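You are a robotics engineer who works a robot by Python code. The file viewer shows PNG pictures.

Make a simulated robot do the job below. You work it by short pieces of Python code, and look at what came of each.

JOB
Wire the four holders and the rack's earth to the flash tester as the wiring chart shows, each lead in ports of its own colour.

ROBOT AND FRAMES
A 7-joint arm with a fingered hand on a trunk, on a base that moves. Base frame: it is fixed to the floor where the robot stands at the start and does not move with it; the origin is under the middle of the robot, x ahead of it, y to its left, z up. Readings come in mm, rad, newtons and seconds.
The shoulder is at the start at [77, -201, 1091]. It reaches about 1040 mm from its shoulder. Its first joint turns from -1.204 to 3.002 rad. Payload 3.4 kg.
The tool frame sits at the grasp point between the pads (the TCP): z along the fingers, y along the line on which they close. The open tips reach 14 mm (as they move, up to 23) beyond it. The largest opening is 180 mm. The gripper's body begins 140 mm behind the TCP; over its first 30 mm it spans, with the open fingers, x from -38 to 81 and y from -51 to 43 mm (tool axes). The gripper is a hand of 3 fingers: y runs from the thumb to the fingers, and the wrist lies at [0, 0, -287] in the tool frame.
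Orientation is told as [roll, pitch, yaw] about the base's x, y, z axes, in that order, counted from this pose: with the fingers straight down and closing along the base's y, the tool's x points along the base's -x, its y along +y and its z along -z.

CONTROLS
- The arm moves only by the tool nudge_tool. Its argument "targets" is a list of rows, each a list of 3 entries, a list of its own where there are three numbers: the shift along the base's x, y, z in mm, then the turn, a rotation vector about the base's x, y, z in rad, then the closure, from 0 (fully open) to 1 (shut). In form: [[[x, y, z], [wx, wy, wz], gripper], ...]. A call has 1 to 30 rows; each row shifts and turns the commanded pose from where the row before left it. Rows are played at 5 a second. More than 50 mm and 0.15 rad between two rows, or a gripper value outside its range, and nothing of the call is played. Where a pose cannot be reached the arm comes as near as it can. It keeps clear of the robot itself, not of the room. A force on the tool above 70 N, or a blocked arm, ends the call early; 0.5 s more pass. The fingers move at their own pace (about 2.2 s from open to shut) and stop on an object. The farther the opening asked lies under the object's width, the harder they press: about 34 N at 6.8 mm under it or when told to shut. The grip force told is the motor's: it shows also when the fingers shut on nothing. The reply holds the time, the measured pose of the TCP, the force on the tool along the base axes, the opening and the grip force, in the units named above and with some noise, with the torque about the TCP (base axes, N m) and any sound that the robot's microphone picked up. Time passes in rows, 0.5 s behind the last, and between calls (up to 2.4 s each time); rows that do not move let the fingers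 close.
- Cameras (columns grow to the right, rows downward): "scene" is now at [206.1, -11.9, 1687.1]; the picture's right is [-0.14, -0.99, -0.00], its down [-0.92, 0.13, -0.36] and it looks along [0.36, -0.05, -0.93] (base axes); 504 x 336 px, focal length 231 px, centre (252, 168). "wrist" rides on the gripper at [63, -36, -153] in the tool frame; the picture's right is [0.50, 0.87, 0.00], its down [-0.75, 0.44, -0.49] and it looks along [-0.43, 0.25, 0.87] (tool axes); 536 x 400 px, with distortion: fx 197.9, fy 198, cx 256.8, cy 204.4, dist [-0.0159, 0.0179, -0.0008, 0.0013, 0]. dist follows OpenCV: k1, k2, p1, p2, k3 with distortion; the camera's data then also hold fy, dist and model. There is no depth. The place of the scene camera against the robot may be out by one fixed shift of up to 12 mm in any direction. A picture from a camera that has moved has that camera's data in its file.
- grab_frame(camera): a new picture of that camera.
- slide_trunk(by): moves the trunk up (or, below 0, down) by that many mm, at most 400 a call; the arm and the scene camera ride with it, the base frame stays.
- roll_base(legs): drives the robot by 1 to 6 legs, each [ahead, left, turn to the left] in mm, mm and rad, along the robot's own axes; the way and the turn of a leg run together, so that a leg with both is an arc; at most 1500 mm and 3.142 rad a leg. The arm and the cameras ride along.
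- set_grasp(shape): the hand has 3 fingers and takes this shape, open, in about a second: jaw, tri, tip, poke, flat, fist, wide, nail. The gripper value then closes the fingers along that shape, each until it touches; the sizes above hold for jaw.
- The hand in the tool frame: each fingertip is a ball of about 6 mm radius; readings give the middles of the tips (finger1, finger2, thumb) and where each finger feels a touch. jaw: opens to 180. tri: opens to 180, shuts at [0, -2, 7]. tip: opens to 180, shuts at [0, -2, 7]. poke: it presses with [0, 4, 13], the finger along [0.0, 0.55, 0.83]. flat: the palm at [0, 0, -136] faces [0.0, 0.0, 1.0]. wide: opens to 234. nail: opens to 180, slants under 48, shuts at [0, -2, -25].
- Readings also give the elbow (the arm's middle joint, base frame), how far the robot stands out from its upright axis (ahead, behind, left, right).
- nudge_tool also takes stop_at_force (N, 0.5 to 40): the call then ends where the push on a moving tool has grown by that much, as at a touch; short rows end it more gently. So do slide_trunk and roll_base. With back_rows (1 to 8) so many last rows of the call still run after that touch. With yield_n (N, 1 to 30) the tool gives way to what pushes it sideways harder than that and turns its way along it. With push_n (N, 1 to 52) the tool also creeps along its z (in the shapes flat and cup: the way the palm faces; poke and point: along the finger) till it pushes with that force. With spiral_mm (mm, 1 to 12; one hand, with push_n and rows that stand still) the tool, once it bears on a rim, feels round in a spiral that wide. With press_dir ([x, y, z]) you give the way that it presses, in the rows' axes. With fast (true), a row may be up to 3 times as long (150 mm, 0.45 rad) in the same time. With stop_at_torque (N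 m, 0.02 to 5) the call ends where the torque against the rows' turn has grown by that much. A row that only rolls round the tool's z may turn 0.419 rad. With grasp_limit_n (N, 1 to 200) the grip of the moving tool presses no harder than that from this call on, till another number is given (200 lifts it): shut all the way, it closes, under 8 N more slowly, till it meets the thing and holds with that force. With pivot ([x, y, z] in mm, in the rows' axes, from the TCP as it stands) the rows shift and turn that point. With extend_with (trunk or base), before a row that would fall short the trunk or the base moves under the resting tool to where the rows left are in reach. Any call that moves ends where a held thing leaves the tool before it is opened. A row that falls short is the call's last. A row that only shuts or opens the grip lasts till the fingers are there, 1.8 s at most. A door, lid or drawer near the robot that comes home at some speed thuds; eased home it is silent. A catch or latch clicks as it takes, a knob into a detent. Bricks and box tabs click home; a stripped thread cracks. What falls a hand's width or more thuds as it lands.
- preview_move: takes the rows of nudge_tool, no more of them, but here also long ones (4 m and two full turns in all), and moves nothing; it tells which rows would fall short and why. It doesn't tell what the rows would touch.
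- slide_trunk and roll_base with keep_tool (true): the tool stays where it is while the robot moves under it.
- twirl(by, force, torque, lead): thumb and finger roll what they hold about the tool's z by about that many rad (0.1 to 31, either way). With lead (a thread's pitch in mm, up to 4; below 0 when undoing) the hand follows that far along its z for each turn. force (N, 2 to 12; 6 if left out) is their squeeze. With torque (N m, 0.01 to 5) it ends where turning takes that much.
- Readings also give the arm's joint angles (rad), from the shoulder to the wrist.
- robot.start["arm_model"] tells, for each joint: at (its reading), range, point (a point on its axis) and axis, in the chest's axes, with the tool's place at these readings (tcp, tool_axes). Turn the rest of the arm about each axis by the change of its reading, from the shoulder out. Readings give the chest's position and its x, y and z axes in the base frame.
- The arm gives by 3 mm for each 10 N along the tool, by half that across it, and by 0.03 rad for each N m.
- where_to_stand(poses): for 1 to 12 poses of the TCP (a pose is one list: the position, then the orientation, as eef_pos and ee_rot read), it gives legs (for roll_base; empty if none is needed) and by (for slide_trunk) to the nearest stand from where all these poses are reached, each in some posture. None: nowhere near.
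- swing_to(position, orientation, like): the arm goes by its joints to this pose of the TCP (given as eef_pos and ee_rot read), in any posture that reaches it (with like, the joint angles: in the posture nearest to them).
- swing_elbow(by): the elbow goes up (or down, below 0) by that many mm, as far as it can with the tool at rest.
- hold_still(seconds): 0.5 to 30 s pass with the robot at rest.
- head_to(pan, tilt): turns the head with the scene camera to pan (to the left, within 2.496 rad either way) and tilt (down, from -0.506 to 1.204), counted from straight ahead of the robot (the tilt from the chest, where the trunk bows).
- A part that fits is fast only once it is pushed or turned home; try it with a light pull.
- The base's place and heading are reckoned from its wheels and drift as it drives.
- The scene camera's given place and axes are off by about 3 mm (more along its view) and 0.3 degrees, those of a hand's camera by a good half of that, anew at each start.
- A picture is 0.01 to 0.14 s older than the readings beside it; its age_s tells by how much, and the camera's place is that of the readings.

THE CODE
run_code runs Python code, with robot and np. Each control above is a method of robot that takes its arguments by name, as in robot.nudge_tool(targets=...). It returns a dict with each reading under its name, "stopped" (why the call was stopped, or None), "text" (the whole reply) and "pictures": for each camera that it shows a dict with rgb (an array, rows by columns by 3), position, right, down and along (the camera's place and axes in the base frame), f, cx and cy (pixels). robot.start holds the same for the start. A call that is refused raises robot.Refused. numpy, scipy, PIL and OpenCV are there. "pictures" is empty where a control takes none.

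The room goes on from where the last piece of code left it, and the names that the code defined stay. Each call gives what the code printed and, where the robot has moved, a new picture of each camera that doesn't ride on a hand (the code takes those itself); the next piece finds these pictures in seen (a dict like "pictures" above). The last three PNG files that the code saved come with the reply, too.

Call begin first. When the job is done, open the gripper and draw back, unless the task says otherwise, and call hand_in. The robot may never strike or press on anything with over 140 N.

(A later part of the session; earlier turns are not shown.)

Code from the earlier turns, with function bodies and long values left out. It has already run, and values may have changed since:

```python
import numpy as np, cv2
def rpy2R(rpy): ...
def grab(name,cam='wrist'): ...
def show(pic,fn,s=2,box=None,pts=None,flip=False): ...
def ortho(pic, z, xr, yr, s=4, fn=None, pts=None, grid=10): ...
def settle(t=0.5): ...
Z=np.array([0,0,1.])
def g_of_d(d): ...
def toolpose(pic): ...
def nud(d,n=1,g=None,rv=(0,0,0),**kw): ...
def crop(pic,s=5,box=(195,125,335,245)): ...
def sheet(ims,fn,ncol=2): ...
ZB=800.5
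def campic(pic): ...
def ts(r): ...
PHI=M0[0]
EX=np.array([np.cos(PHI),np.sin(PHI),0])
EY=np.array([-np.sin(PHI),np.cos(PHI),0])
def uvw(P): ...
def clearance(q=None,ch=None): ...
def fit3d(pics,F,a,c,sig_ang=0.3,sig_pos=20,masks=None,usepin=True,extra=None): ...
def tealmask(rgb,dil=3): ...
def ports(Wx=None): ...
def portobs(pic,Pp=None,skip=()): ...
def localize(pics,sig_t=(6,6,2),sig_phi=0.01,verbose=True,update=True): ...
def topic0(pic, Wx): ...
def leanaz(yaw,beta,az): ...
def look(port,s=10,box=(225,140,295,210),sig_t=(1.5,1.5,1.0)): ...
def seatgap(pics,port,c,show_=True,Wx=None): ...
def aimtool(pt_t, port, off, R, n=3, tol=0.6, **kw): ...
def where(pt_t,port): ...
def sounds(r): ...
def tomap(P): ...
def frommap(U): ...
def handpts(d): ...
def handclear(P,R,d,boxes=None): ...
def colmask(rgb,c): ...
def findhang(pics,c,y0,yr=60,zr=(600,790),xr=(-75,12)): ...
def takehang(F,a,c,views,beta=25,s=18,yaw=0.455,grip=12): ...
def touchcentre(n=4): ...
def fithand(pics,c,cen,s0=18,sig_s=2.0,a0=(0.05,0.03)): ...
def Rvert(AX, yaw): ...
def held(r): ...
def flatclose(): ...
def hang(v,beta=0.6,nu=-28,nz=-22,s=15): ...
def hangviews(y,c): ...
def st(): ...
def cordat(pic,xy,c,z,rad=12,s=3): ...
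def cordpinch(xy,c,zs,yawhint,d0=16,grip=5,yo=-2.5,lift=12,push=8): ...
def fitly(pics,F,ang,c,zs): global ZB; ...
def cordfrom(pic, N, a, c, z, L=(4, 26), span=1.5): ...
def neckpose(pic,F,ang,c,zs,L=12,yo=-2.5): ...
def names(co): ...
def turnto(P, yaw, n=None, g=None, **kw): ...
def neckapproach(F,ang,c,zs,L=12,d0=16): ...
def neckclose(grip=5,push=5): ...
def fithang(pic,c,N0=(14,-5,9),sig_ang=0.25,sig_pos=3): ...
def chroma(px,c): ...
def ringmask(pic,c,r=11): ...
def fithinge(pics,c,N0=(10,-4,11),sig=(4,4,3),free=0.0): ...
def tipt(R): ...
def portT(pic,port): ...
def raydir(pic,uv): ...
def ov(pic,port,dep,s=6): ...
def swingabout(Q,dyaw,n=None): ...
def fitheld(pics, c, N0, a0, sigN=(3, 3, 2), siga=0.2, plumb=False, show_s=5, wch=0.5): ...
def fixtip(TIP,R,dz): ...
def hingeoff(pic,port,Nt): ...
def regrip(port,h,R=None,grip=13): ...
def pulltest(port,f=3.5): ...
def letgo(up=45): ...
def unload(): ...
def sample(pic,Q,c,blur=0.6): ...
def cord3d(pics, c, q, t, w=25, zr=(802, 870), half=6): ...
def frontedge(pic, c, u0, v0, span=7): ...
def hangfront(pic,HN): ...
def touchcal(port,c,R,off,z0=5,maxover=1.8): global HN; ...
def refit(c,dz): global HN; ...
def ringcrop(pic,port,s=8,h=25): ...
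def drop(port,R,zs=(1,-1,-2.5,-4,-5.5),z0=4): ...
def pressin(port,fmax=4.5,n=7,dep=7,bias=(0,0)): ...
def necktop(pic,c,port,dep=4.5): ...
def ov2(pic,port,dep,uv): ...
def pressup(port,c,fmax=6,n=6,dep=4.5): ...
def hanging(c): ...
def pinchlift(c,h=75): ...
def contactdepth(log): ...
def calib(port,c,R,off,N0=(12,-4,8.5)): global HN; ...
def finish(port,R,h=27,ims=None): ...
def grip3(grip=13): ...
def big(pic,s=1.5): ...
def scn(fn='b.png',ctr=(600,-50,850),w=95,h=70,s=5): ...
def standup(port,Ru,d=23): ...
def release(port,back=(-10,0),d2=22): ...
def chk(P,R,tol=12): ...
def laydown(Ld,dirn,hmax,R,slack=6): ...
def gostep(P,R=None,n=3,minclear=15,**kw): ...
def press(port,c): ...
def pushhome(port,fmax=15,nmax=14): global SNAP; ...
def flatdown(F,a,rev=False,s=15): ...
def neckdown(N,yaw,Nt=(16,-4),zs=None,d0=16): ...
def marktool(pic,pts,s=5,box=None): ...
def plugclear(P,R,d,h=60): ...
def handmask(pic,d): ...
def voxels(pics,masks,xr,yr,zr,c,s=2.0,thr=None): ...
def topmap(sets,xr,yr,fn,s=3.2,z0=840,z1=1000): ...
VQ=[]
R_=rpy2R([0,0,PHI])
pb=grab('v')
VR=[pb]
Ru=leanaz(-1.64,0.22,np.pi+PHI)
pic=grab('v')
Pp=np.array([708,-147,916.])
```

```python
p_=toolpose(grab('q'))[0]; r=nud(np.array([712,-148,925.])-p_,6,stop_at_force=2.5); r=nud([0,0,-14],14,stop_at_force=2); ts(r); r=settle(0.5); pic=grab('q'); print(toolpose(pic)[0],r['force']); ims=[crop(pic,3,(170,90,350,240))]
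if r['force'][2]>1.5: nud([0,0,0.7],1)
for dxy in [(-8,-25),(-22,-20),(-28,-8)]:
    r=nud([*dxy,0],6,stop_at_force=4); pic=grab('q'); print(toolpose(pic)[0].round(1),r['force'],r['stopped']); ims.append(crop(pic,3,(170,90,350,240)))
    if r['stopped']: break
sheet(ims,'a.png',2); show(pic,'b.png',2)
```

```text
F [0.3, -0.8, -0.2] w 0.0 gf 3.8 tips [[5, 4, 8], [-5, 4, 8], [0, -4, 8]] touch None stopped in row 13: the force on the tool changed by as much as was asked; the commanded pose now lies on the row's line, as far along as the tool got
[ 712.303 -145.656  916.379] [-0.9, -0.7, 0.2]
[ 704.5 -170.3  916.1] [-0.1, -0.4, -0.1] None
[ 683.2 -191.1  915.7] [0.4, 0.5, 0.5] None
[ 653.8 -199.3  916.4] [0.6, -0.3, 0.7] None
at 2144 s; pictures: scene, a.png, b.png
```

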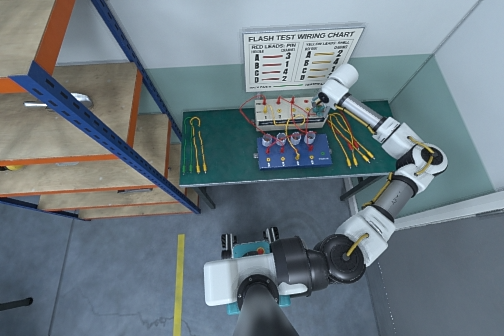

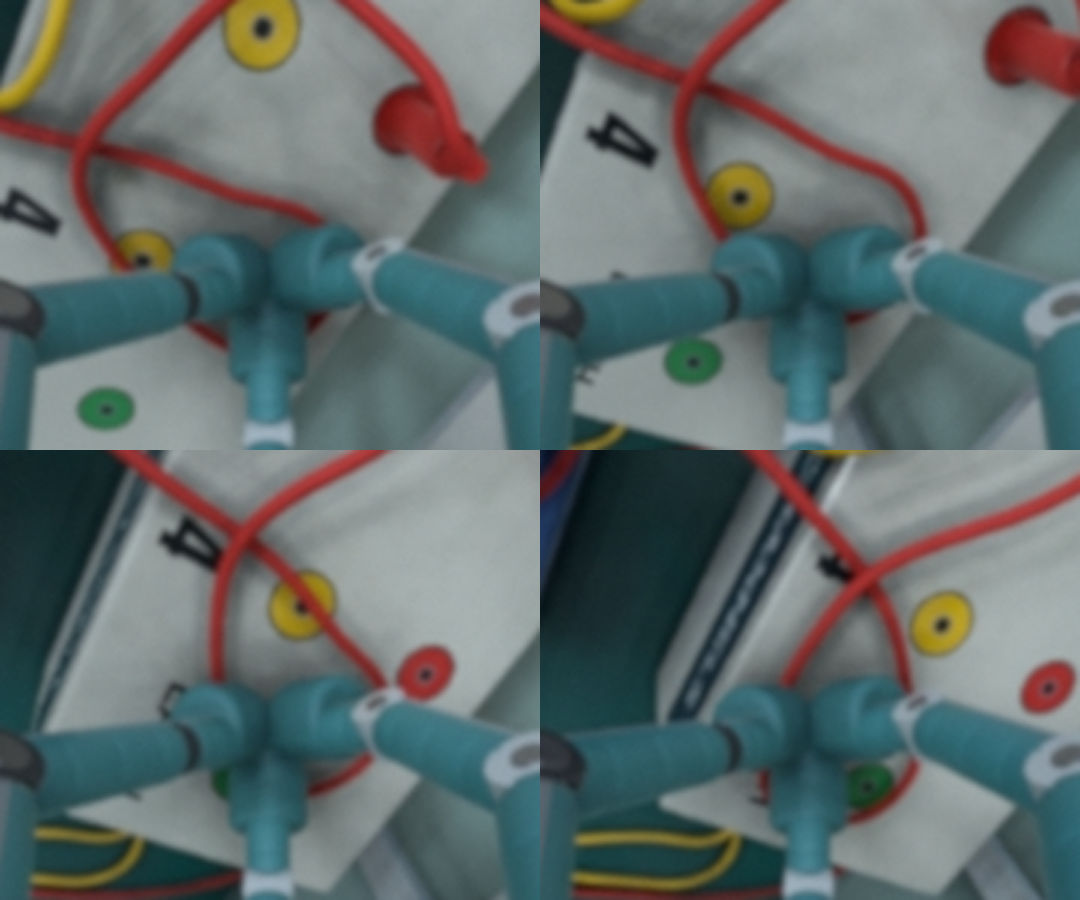

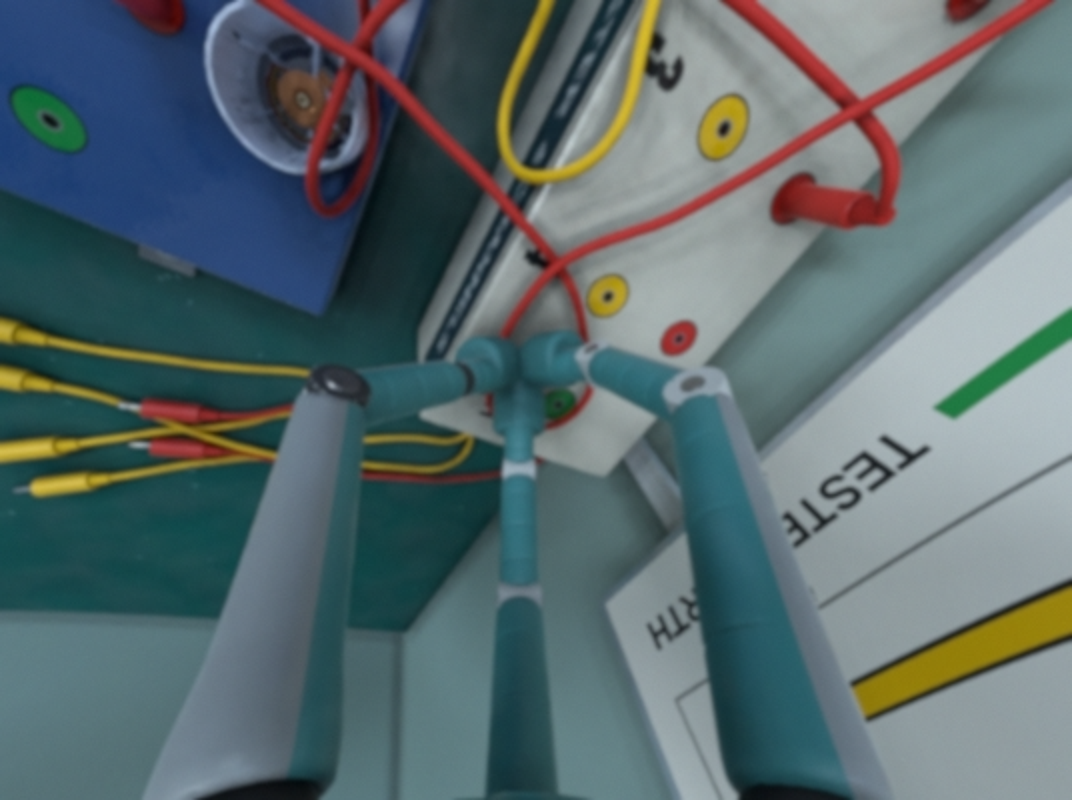

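```python
ims=[]
for dd in [(-30,-4,0),(-14,-1,-8),(-16,0,-14),(-22,2,-10)]:
    r=nud(dd,6,stop_at_force=3); pic=grab('q'); print(toolpose(pic)[0].round(1),r['force'],r['stopped']); ims.append(crop(pic,3,(170,90,350,240)))
    if r['stopped']: break
sheet(ims,'a.png',2); show(pic,'b.png',2)
```

```text
[ 624.2 -203.7  915.9] [0.6, -0.6, 0.4] None
[ 617.7 -203.2  913.1] [-1.1, -0.1, -0.3] stopped in row 5: the force on the tool changed by as much as was asked; the commanded pose now lies on the row's line, as far along as the tool got
at 2147 s; pictures: scene, a.png, b.png
```

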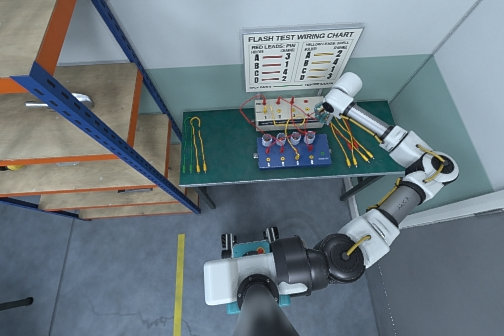

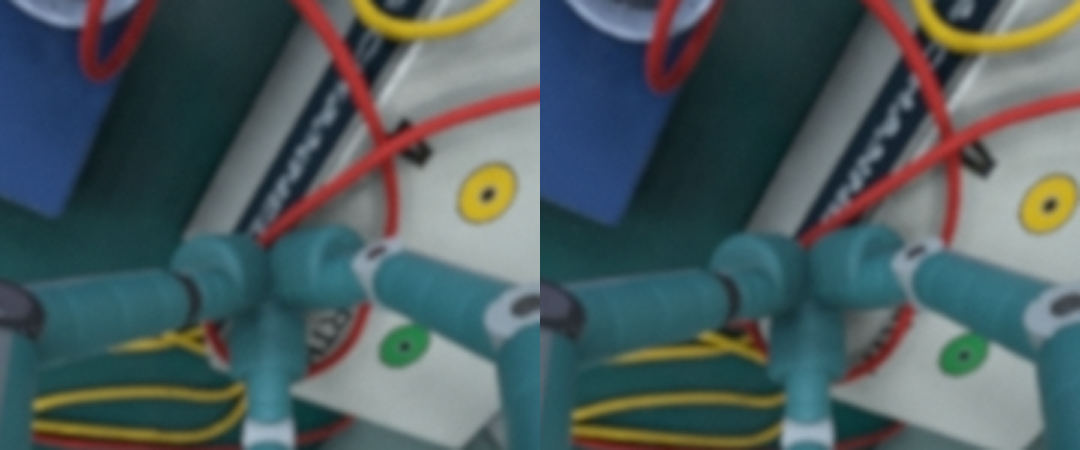

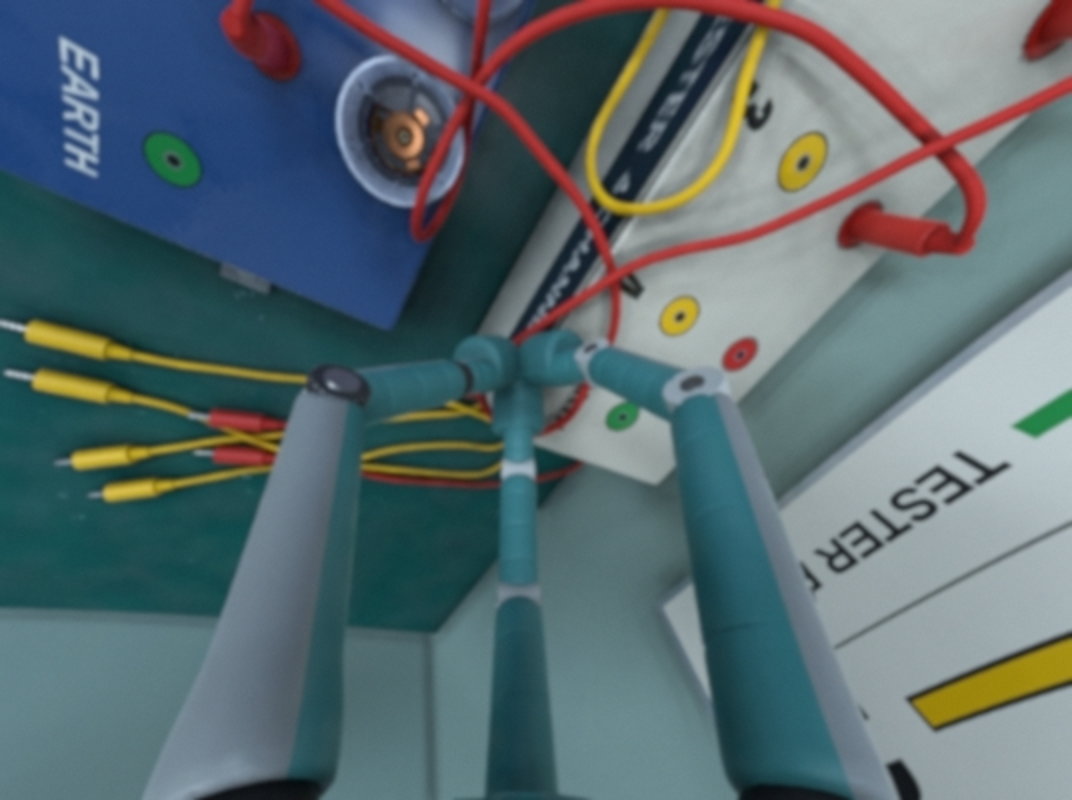

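```python
ims=[]
for dd in [(-8,0,0),(-8,0,-8),(-14,0,-12),(-18,2,-10)]:
    r=nud(dd,6,stop_at_force=3); pic=grab('q'); print(toolpose(pic)[0].round(1),r['force'],r['stopped']); ims.append(crop(pic,3,(170,90,350,240)))
    if r['stopped']: break
sheet(ims,'a.png',2); show(pic,'b.png',2)
```

```text
[ 612.7 -204.4  913.3] [0.9, 0.1, 0.2] None
[ 603.  -203.9  906.6] [0.3, 0.0, 0.9] None
[ 588.8 -203.1  893.1] [0.0, -0.1, 0.6] None
[ 569.7 -201.8  882.3] [-0.6, -0.1, -0.6] None
at 2154 s; pictures: scene, a.png, b.png
```

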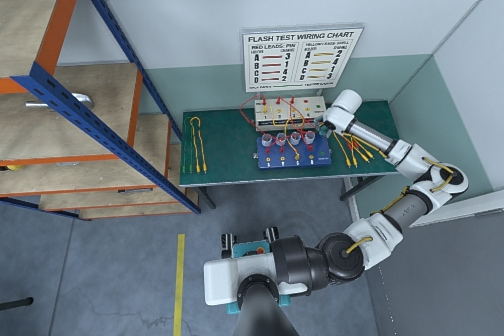

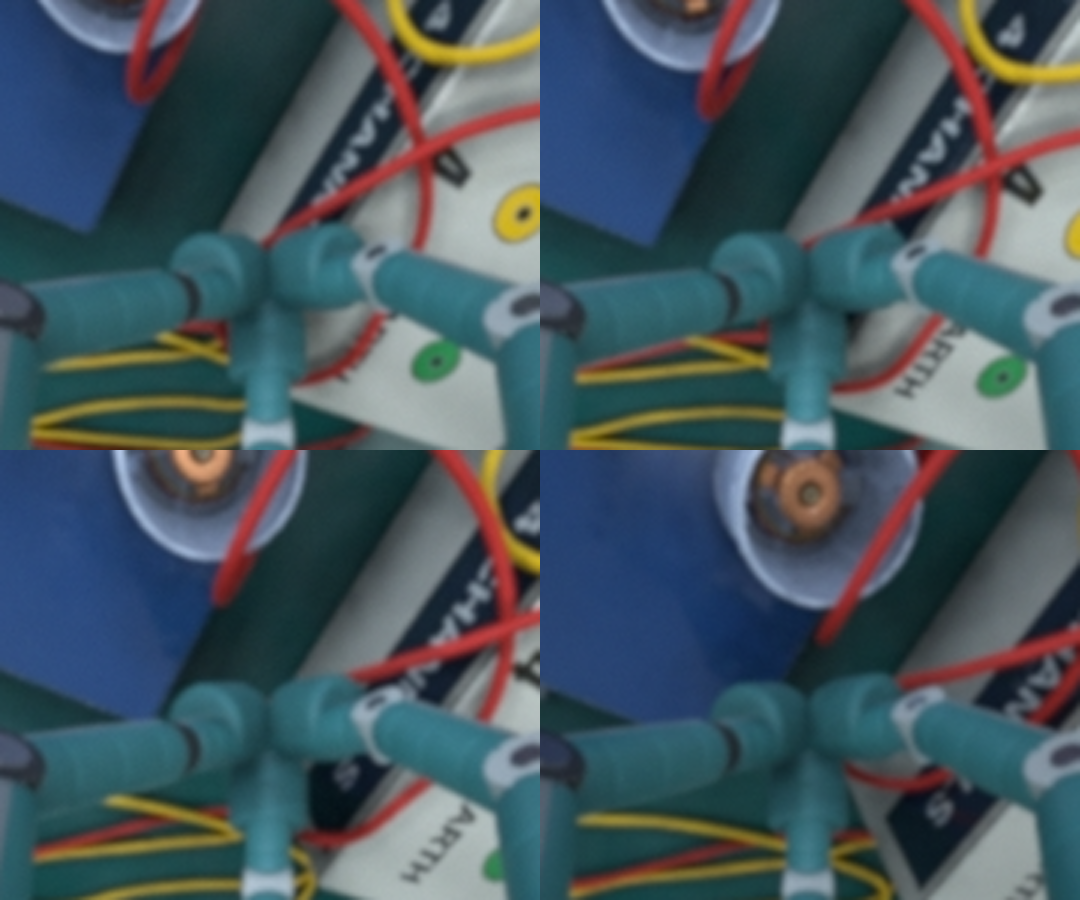

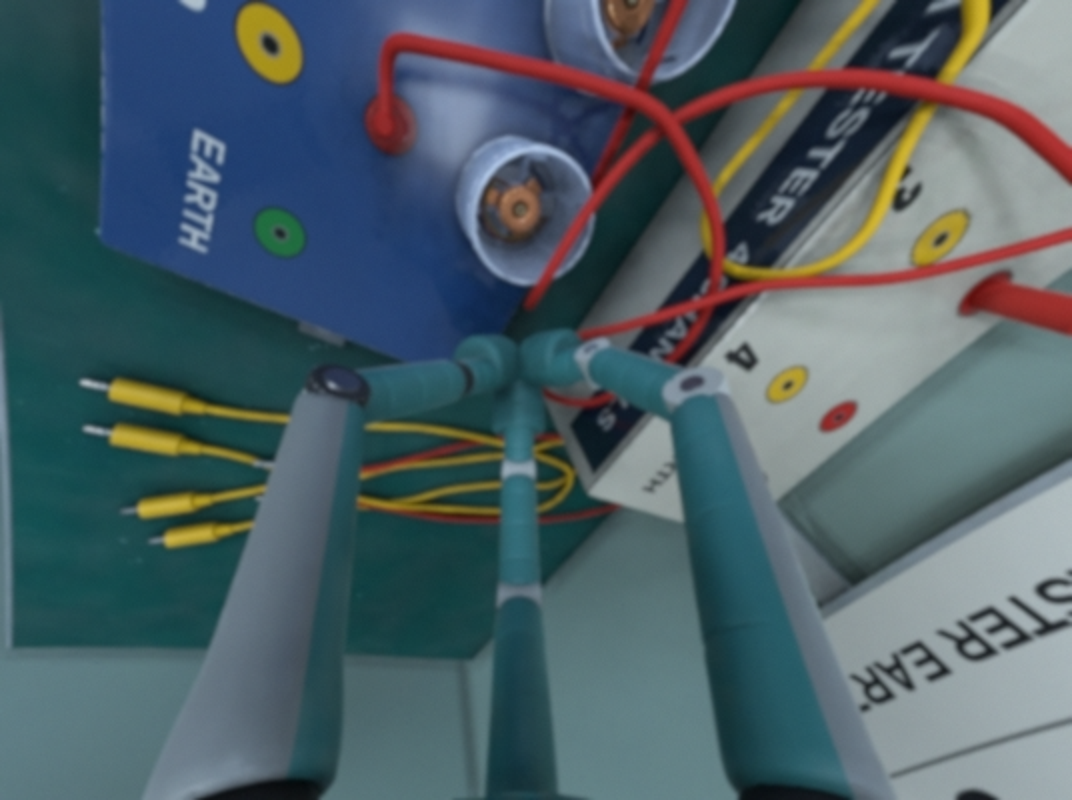

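```python
r=nud([0,-10,45],6,stop_at_force=2.5); ts(r); r=nud([10,-10,60],4,stop_at_force=2.5); r=settle(1.5)
VP=[]
for P_,R_ in [([600,-240,1020],leanaz(-1.64,0.0,np.pi)),([640,-150,1030],leanaz(-1.64,0.25,np.pi)),([570,-190,1020],leanaz(-1.64,0.35,-2.6)),([640,-120,1020],leanaz(-0.8,0.1,np.pi))]:
    gostep(P_,R_,n=2,step=25,g=g_of_d(45)); settle(0.5); VP.append(grab('v'))
MS=[handmask(p_,45) for p_ in VP]; sheet([p_['rgb'] for p_ in VP],'a.png',2)
Qr=voxels(VP,MS,(470,770),(-260,110),(810,1000),'r'); Qy=voxels(VP,MS,(470,770),(-260,110),(840,1000),'y'); topmap([(Qy,'x'),(Qr,'o')],(460,770),(-260,110),'b.png',s=3); st()
```

```text
F [0.0, -0.1, -0.4] w 0.0 gf 4.1 tips [[5, 4, 8], [-5, 4, 8], [0, -4, 8]] touch None 
tcp [639.5, -121.0, 1023.0] [0.071, -0.067, -0.802] elbow [285.7, -282.5, 1251.4] q [1.66, 0.894, -1.449, 1.648, 1.539, -1.655, -0.024] chest [5.1, 194.4, 1235.2] base [-13.4, 198.6, -0.002] out [726.0, 280.0, 270.0, 563.0] clr (87, 'chart', 3) F [0.5, 0.0, 0.6]
at 2173 s; pictures: scene, a.png, b.png
```

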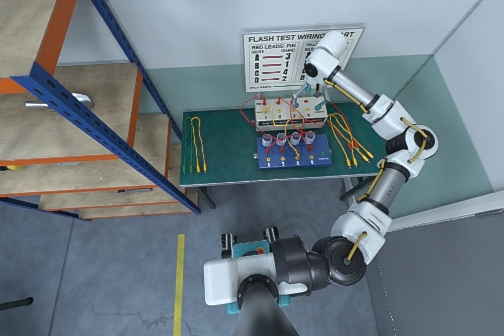

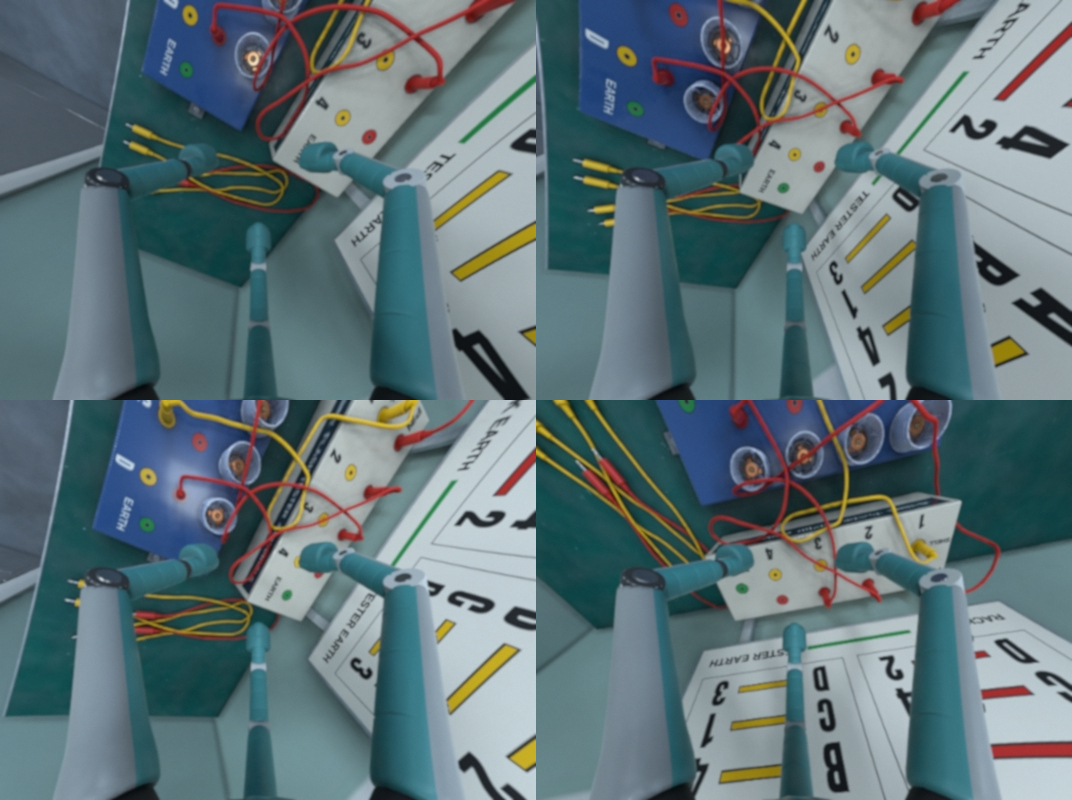

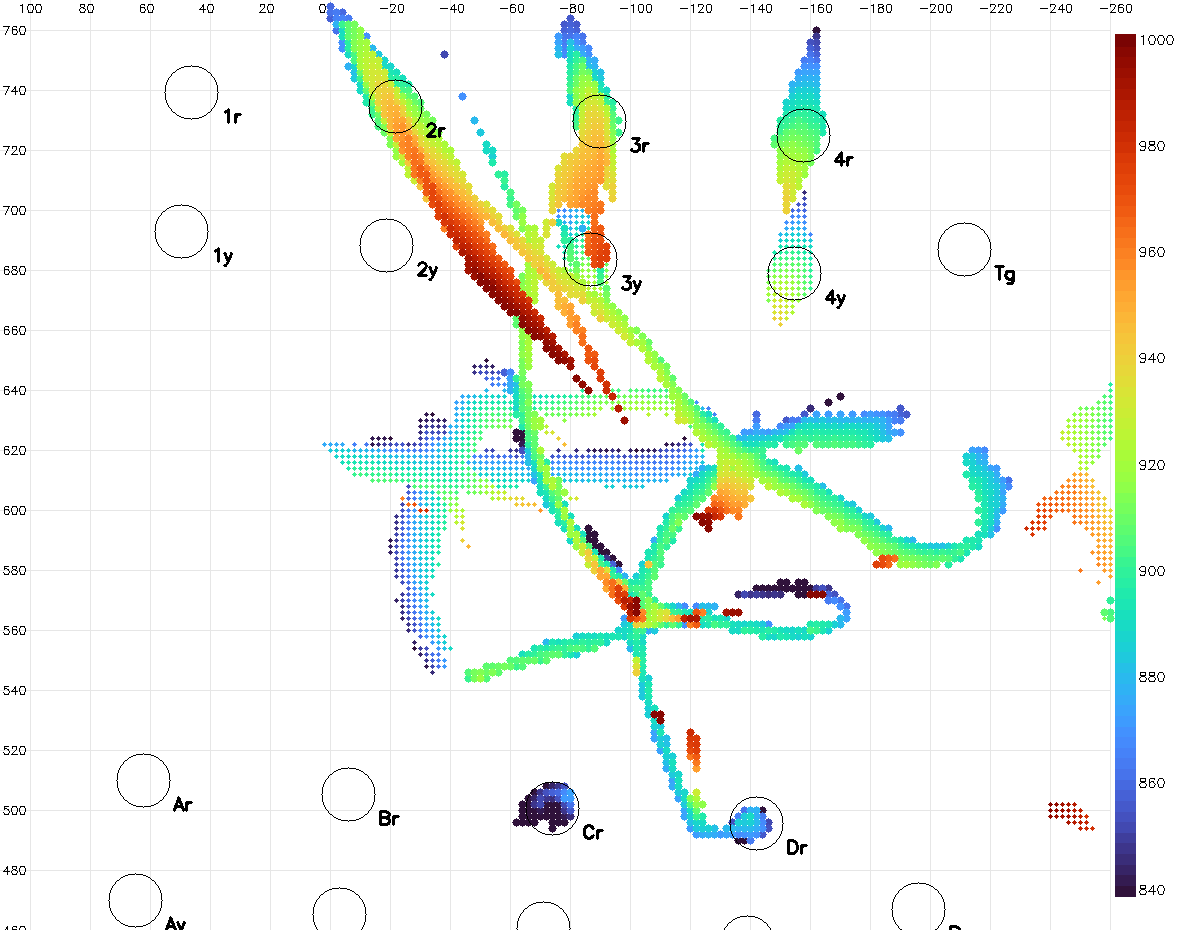

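```python
localize(VP)
r=gostep([520,-280,1000],rpy2R([0,0,-0.3]),n=2,step=30,g=g_of_d(30)); r=gostep([470,-330,930],rpy2R([0,0,0]),n=1,step=30); settle(0.5); pa=grab('v')
r=gostep([445,-315,885],rpy2R([0,0,0]),n=1,step=20); settle(0.5); pic=grab('v'); show(pic,'a.png',2); ortho(pic,ZB+5,(360,560),(-470,-240),s=4,fn='b.png'); st()
```

```text
ports [['4y', '4r', 'Rg'], ['2y', 'Dy', '4y', '4r', 'Rg', 'Tg'], ['2y', 'Cr', 'Dy', 'Rg', 'Tg'], ['4y', '4r', 'Tg']] shift [-0.213  1.888 -0.346 -0.   ] rms px 0.55
tcp [445.0, -314.5, 886.4] [-0.004, -0.003, 0.001] elbow [83.3, -383.4, 1224.0] q [1.456, 1.484, -1.559, 1.965, 1.491, -1.442, -1.089] chest [3.4, 191.3, 1235.6] base [-13.5, 198.6, -0.002] out [527.0, 280.0, 270.0, 659.0] clr (156, 'sidewall', 0) F [0.5, 1.2, 0.5]
at 2179 s; pictures: scene, a.png, b.png
```

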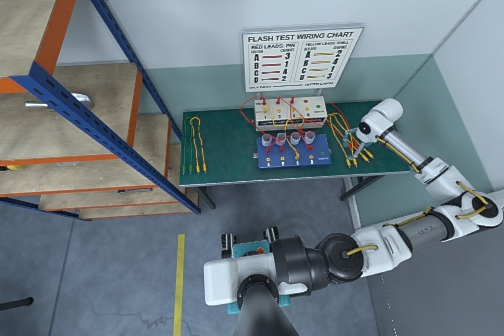

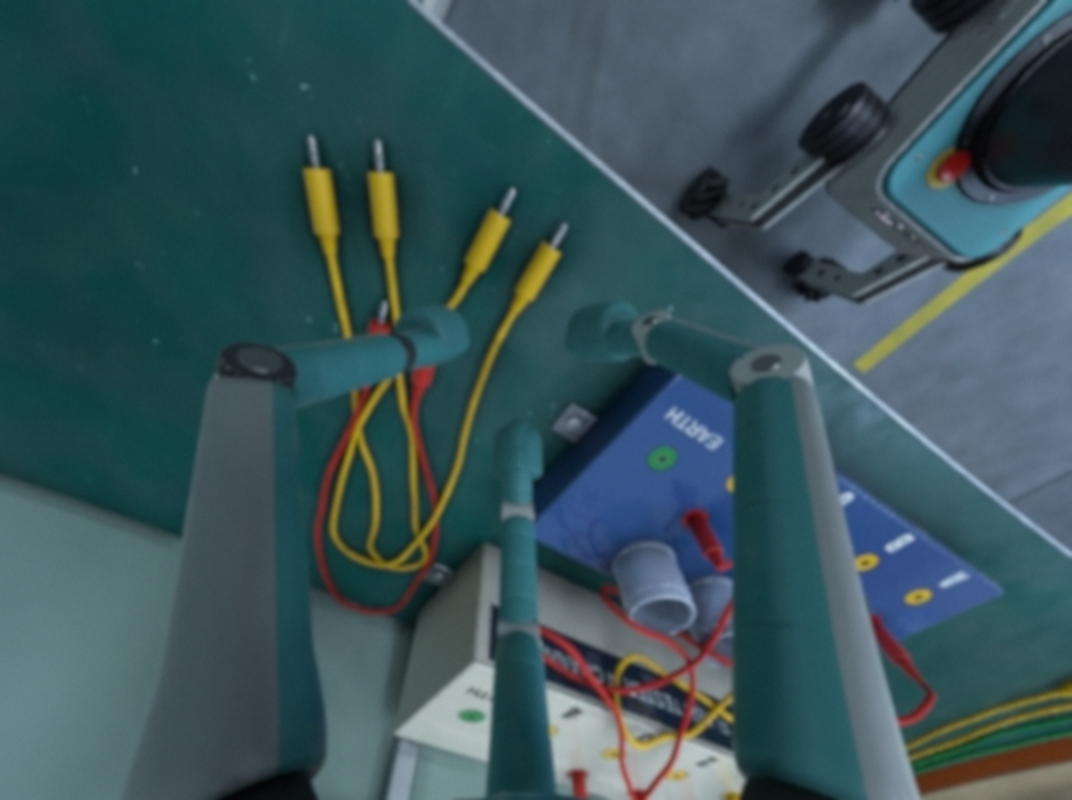

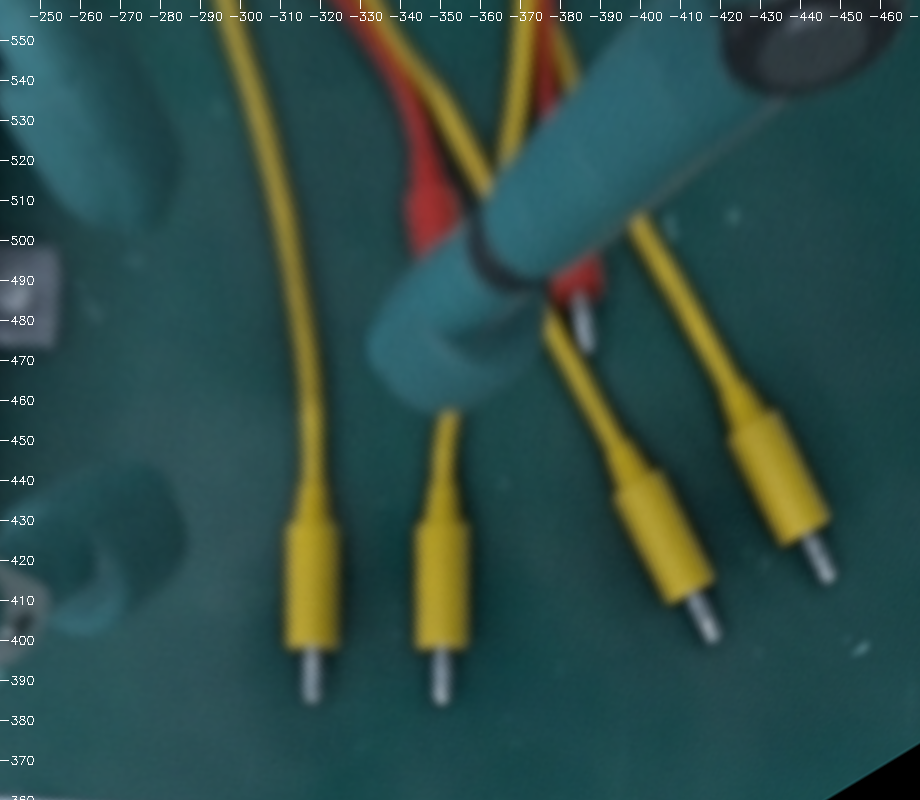

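```python
r,ims=neckapproach([398,-318],np.pi,'y',ZB,L=15.5); ims[-1]=marktool(grab('q'),[(13,-5,8.5),(3.5,-1,8.5)])
r,im2,ok=pinchlift('y'); print(ok); sheet([cv2.resize(i,(400,400)) for i in ims+im2],'a.png',3); st(); show(grab('w'),'b.png',2)
```

```text
plug [ 398.28  -317.866  807.   ] 3.13 e 0.3 neck [ 438.279 -318.198  807.   ] yaw 0.02
plug [ 398.341 -317.5    807.   ] 3.13 e 0.34 neck [ 438.34  -317.829  807.   ] yaw 0.03
err [-1.41  -1.471  7.778]
eef_pos [451.7, -318.5, 814.7] | ee_rot [-0.002, -0.003, 0.032] | force [-0.2, 0.7, 0.2] | torque [0.0, 0.02, -0.05] | width 19.9 | grip_force 0.1 | fingertips [[13.6, 8.5, 7.2], [-13.5, 8.0, 6.3], [0.5, -16.6, 7.9]] | touch None | stopped stopped in row 12: the force on the tool changed by as much as was asked; the commanded pose now lies on the row's line, as far along as the tool got
err [-1.545 -0.3   -0.673]
F [0.7, -1.5, 3.6] w 21.8 gf 0.0 tips [[14, 8, 7], [-13, 7, 7], [0, -16, 7]] touch [[13.8, 7.9, 13.9], [-13.0, 7.5, 13.7], None] 
F [1.8, 1.2, 7.2] w 0.1 gf 0.1 tips [[7, 6, 9], [-9, 5, 10], [0, -7, 8]] touch [[8.6, 2.0, 15.6], [-8.5, 5.2, 16.4], None] 
F [0.2, -0.2, -0.2] w 0.1 gf 4.9 tips [[7, 6, 8], [-7, 4, 8], [0, -6, 9]] touch None 
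F [-0.1, 0.3, -0.7] w 0.1 gf 5.2 tips [[7, 6, 8], [-7, 4, 8], [0, -6, 9]] touch None 
near 181 far 86
False
tcp [450.3, -315.2, 899.8] [0.005, -0.001, 0.025] elbow [87.0, -378.3, 1223.1] q [1.424, 1.471, -1.482, 1.939, 1.517, -1.484, -1.131] chest [2.8, 191.9, 1235.1] base [-13.5, 198.6, -0.002] out [520.0, 280.0, 270.0, 658.0] clr (158, 'sidewall', 0) F [-0.1, 0.3, -0.7]
at 2194 s; pictures: scene, a.png, b.png
```

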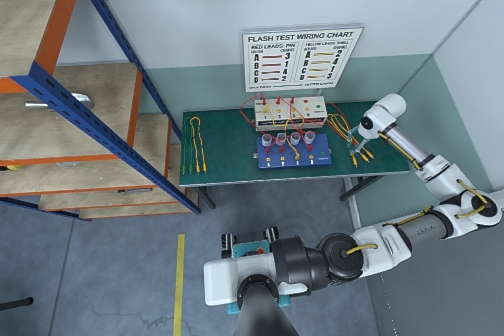

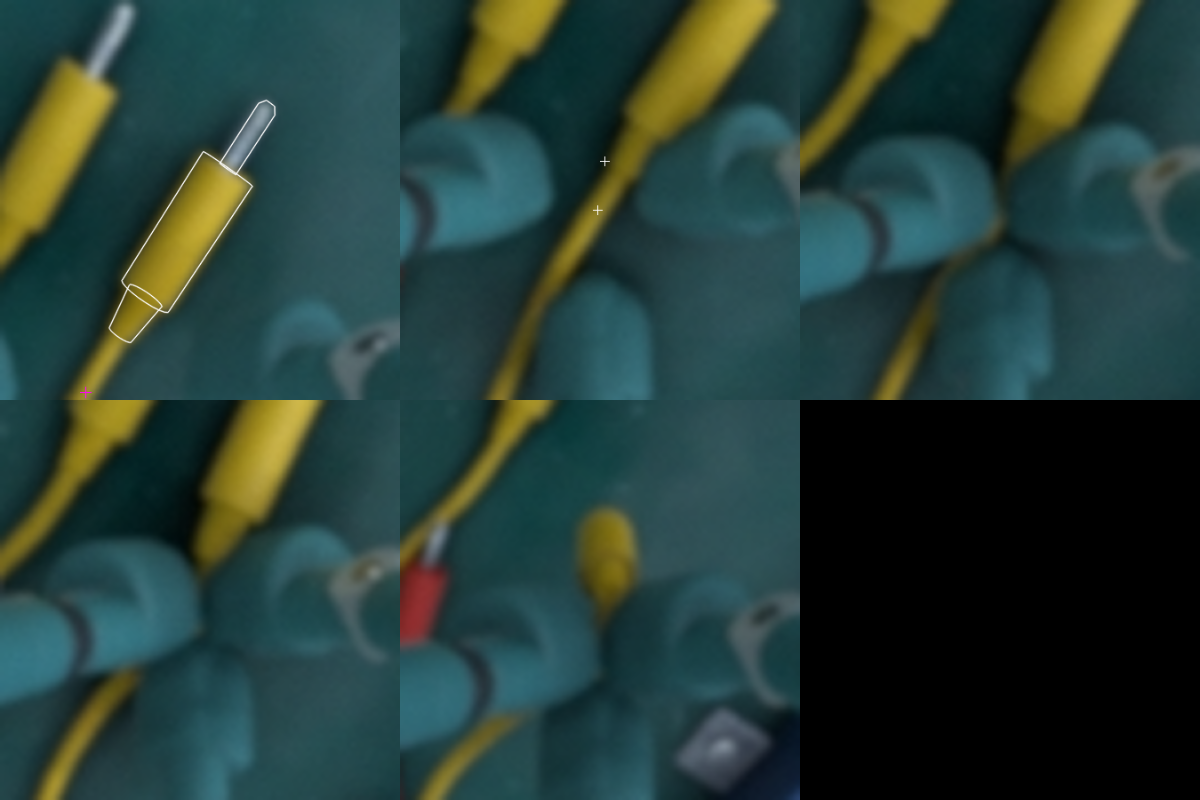

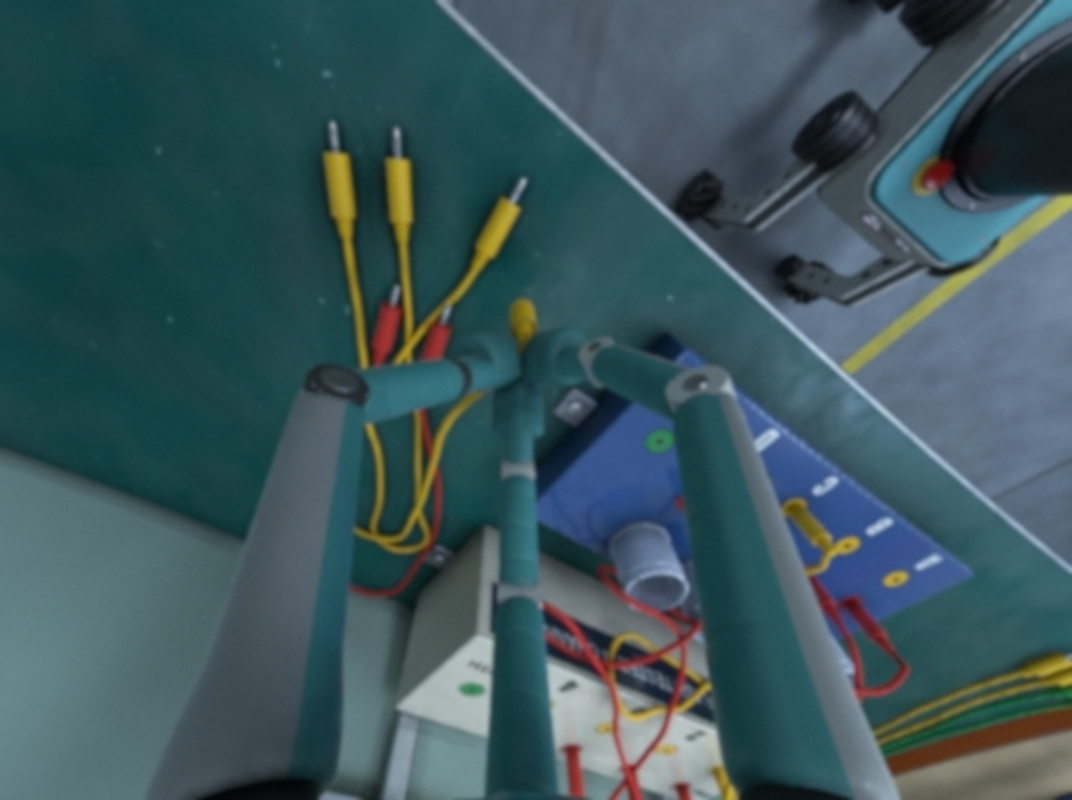

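```python
port='Dy'; c='y'; T=ports()[port]; yaw=0.3; Rl=leanaz(yaw,0.35,yaw-2.62); HN=np.array([13,-5,8.5]); off=-EY*24-EX*4
for P_ in (T+Z*40-Rl@HN,T+Z*54+off-Rl@HN): print(handclear(P_,Rl,7),plugclear(P_,Rl,7))
r=gostep([465,-290,950],leanaz(0.15,0.15,yaw-2.62),n=1,step=12,astep=0.05,stop_at_force=2.5)
r=gostep(T+off+Z*105-Rl@HN,Rl,n=2,step=12,astep=0.05,stop_at_force=2.5); localize([grab('q')]); T=ports()[port]
r=gostep(T+off+Z*76-Rl@HN,Rl,n=1,step=8,stop_at_force=2.5); st(); show(grab('w'),'c.png',2); scn('b.png',(520,-200,850),85,65,6)
```

```text
(36.3, 'rackbody') (11.5, 'Dr')
(50.3, 'rackbody') (19.5, 'Dr')
ports [['Dy', 'Rg']] shift [-0.261 -1.374 -0.067 -0.001] rms px 0.01
tcp [456.6, -156.0, 924.3] [0.184, -0.3, 0.275] elbow [56.3, -384.0, 1231.9] q [1.347, 1.548, -1.408, 2.283, 1.531, -1.15, -1.15] chest [2.6, 192.3, 1235.1] base [-13.5, 198.6, -0.002] out [499.0, 280.0, 270.0, 665.0] clr (152, 'sidewall', 0) F [0.3, -0.9, -0.5]
at 2205 s; pictures: scene, c.png, b.png
```

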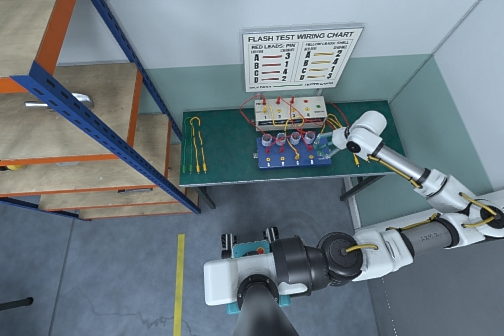

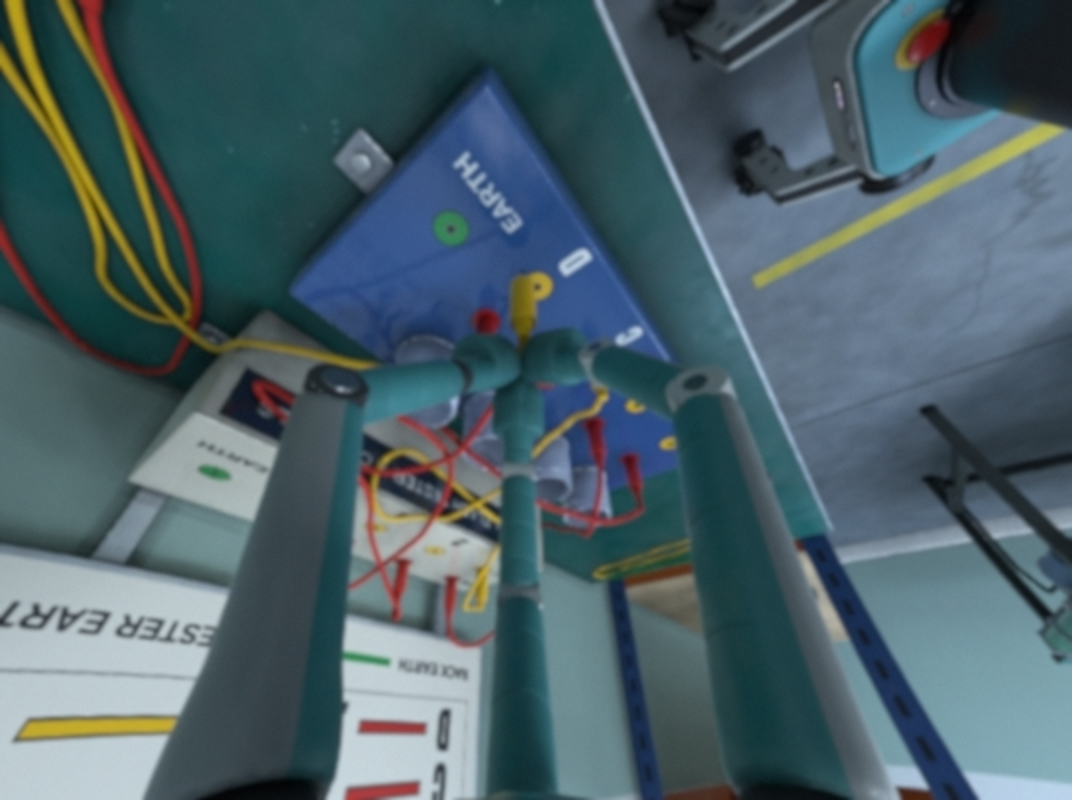

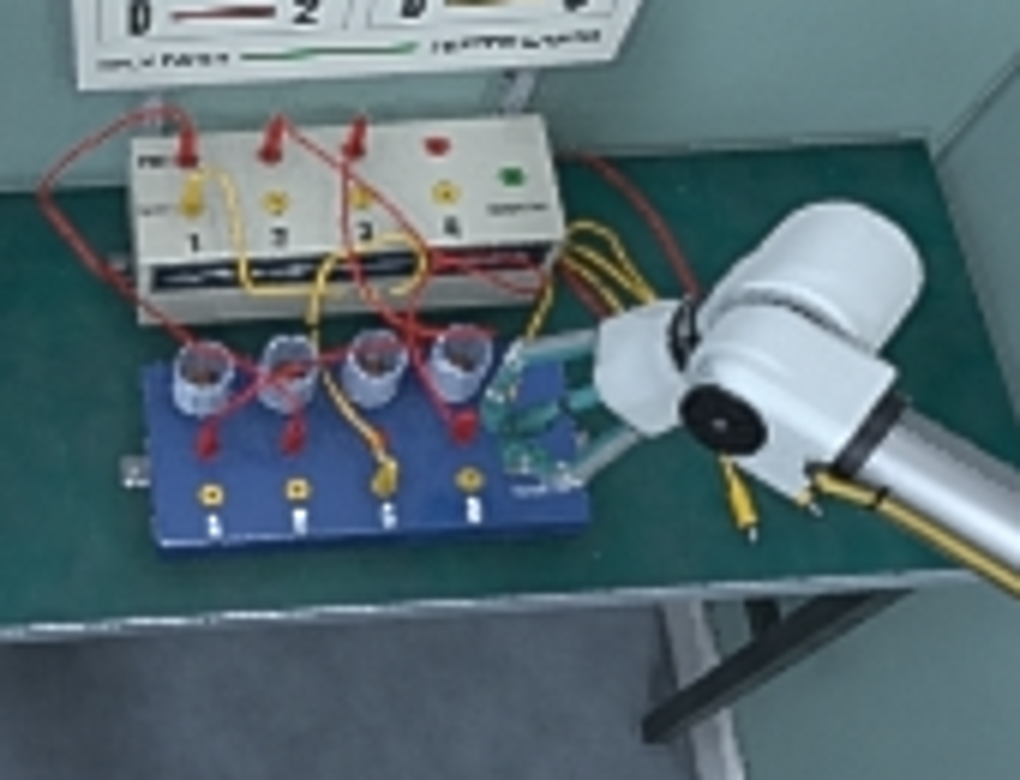

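```python
off=-EY*25+EX*8; print(plugclear(T+Z*54+off-Rl@HN,Rl,7,h=48))
ims=calib(port,c,Rl,off,N0=(13,-5,8.5)); sheet([cv2.resize(i,(400,400)) for i in ims],'a.png',3)
r,d,pic,im2=drop(port,Rl); sheet([cv2.resize(i,(300,300)) for i in im2],'b.png',3); st()
```

```text
(12.9, 'Dr')
hinge [14.4 -5.4  8.5] 1.13
model 260.4 137.4 seen [261.5 137.7]
[ 1.87  0.04 -0.1  -0.3 ]
[-0.08  0.16 -0.1  -1.  ]
[-0.84  0.18  0.1   0.9 ]
[-1.38  0.37  0.4  -0.1 ]
[-2.28  0.75  1.1   1.1 ]
contact at -0.41
hinge [14.4 -5.4  8.4] -> [14.4 -5.4  8.4] 1.18
[-0.31 -0.51  4.98]
[-1.27 -0.3   1.12] [0.3, -0.3, 0.0]
[ 0.32 -0.72 -1.14] [0.5, 0.3, -1.0]
[ 1.49  0.57 -3.58] [0.2, -0.3, -0.3]
[ 0.24  0.7  -3.19] [-0.2, -0.8, -0.3]
[-0.76  0.14 -4.99] [0.0, -0.6, 0.7]
tcp [463.4, -132.7, 899.2] [0.18, -0.3, 0.277] elbow [79.3, -383.2, 1218.8] q [1.285, 1.492, -1.422, 2.288, 1.442, -1.107, -1.079] chest [1.3, 192.7, 1234.0] base [-13.5, 198.6, -0.002] out [506.0, 280.0, 270.0, 663.0] clr (134, 'rack', 4) F [0.0, -0.6, 0.7]
at 2230 s; pictures: scene, a.png, b.png
```

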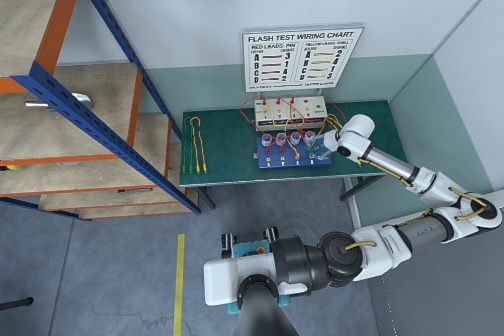

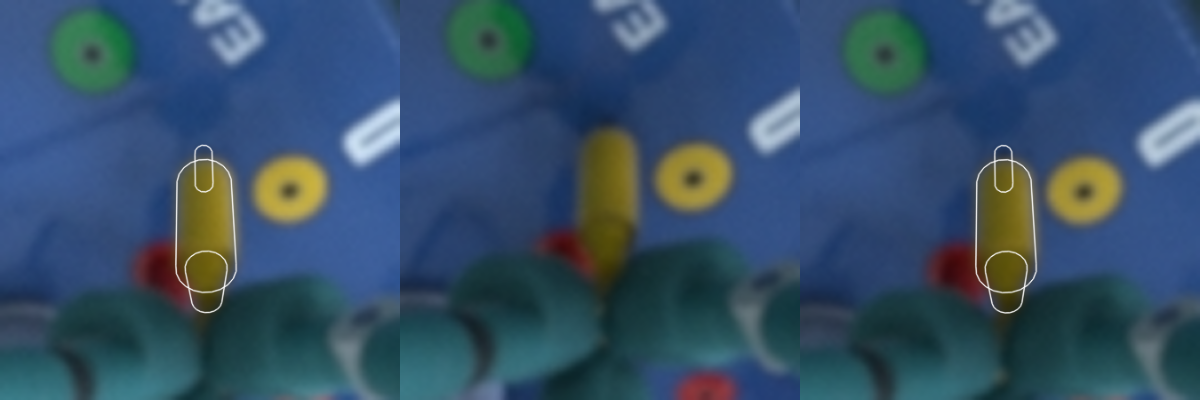

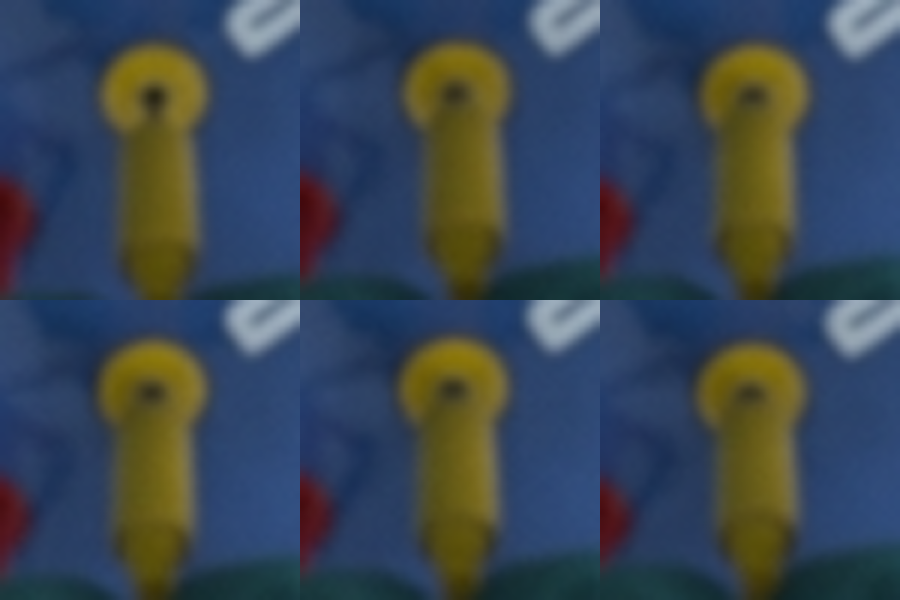

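```python
r,ims,ok=press(port,c); print(ok); sheet([cv2.resize(i,(450,450)) for i in ims],'a.png',3); st()
```

```text
[-0.8  0.2 -8. ] [-0.2, -0.5, 1.5] None
[  0.2  -0.  -11.3] [-0.1, -0.2, 1.6] None
[  0.2  -0.2 -13.3] [-0.3, -0.6, 1.8] None
0 off [1.8 0.7] h 53.8 [-0.3, -0.6, 1.8] None
1 off [0.9 0.7] h 51.3 [-0.4, -0.1, 2.5] None
2 off [-0.1 -1.7] h 50.0 [-1.3, 0.3, 1.7] None
3 off [-0.3  1.5] h 48.4 [0.1, 0.4, 2.4] [[6.8, -0.3, 6.9], None, None]
4 off [-0.5  0.4] h 46.3 [0.7, 0.7, 4.9] [[8.7, 0.7, 7.4], None, None]
0 off [0.5 1.6] h 46.3 [0.7, 0.7, 4.9] [[8.7, 0.7, 7.4], None, None]
1 off [-1.6 -1.2] h 44.5 [0.1, -0.3, 2.1] [[8.1, 1.2, 7.0], None, None]
2 off [-0.6 -0.6] h 43.5 [0.7, 0.2, 4.4] [[7.6, 0.4, 5.8], None, None]
3 off [0.5 0.1] h 40.9 [1.1, 0.4, 5.4] [[7.8, 1.6, 5.2], None, None]
4 off [1.5 0.1] h 38.9 [-0.4, 0.2, 6.8] [[6.4, 2.6, 4.2], None, None]
True
tcp [464.1, -133.5, 875.7] [0.181, -0.304, 0.275] elbow [83.5, -380.8, 1216.7] q [1.237, 1.48, -1.443, 2.267, 1.393, -1.054, -1.08] chest [1.8, 192.7, 1234.1] base [-13.5, 198.6, -0.002] out [506.0, 280.0, 270.0, 661.0] clr (114, 'rack', 4) F [-0.4, 0.2, 6.8]
at 2247 s; pictures: scene, a.png
```

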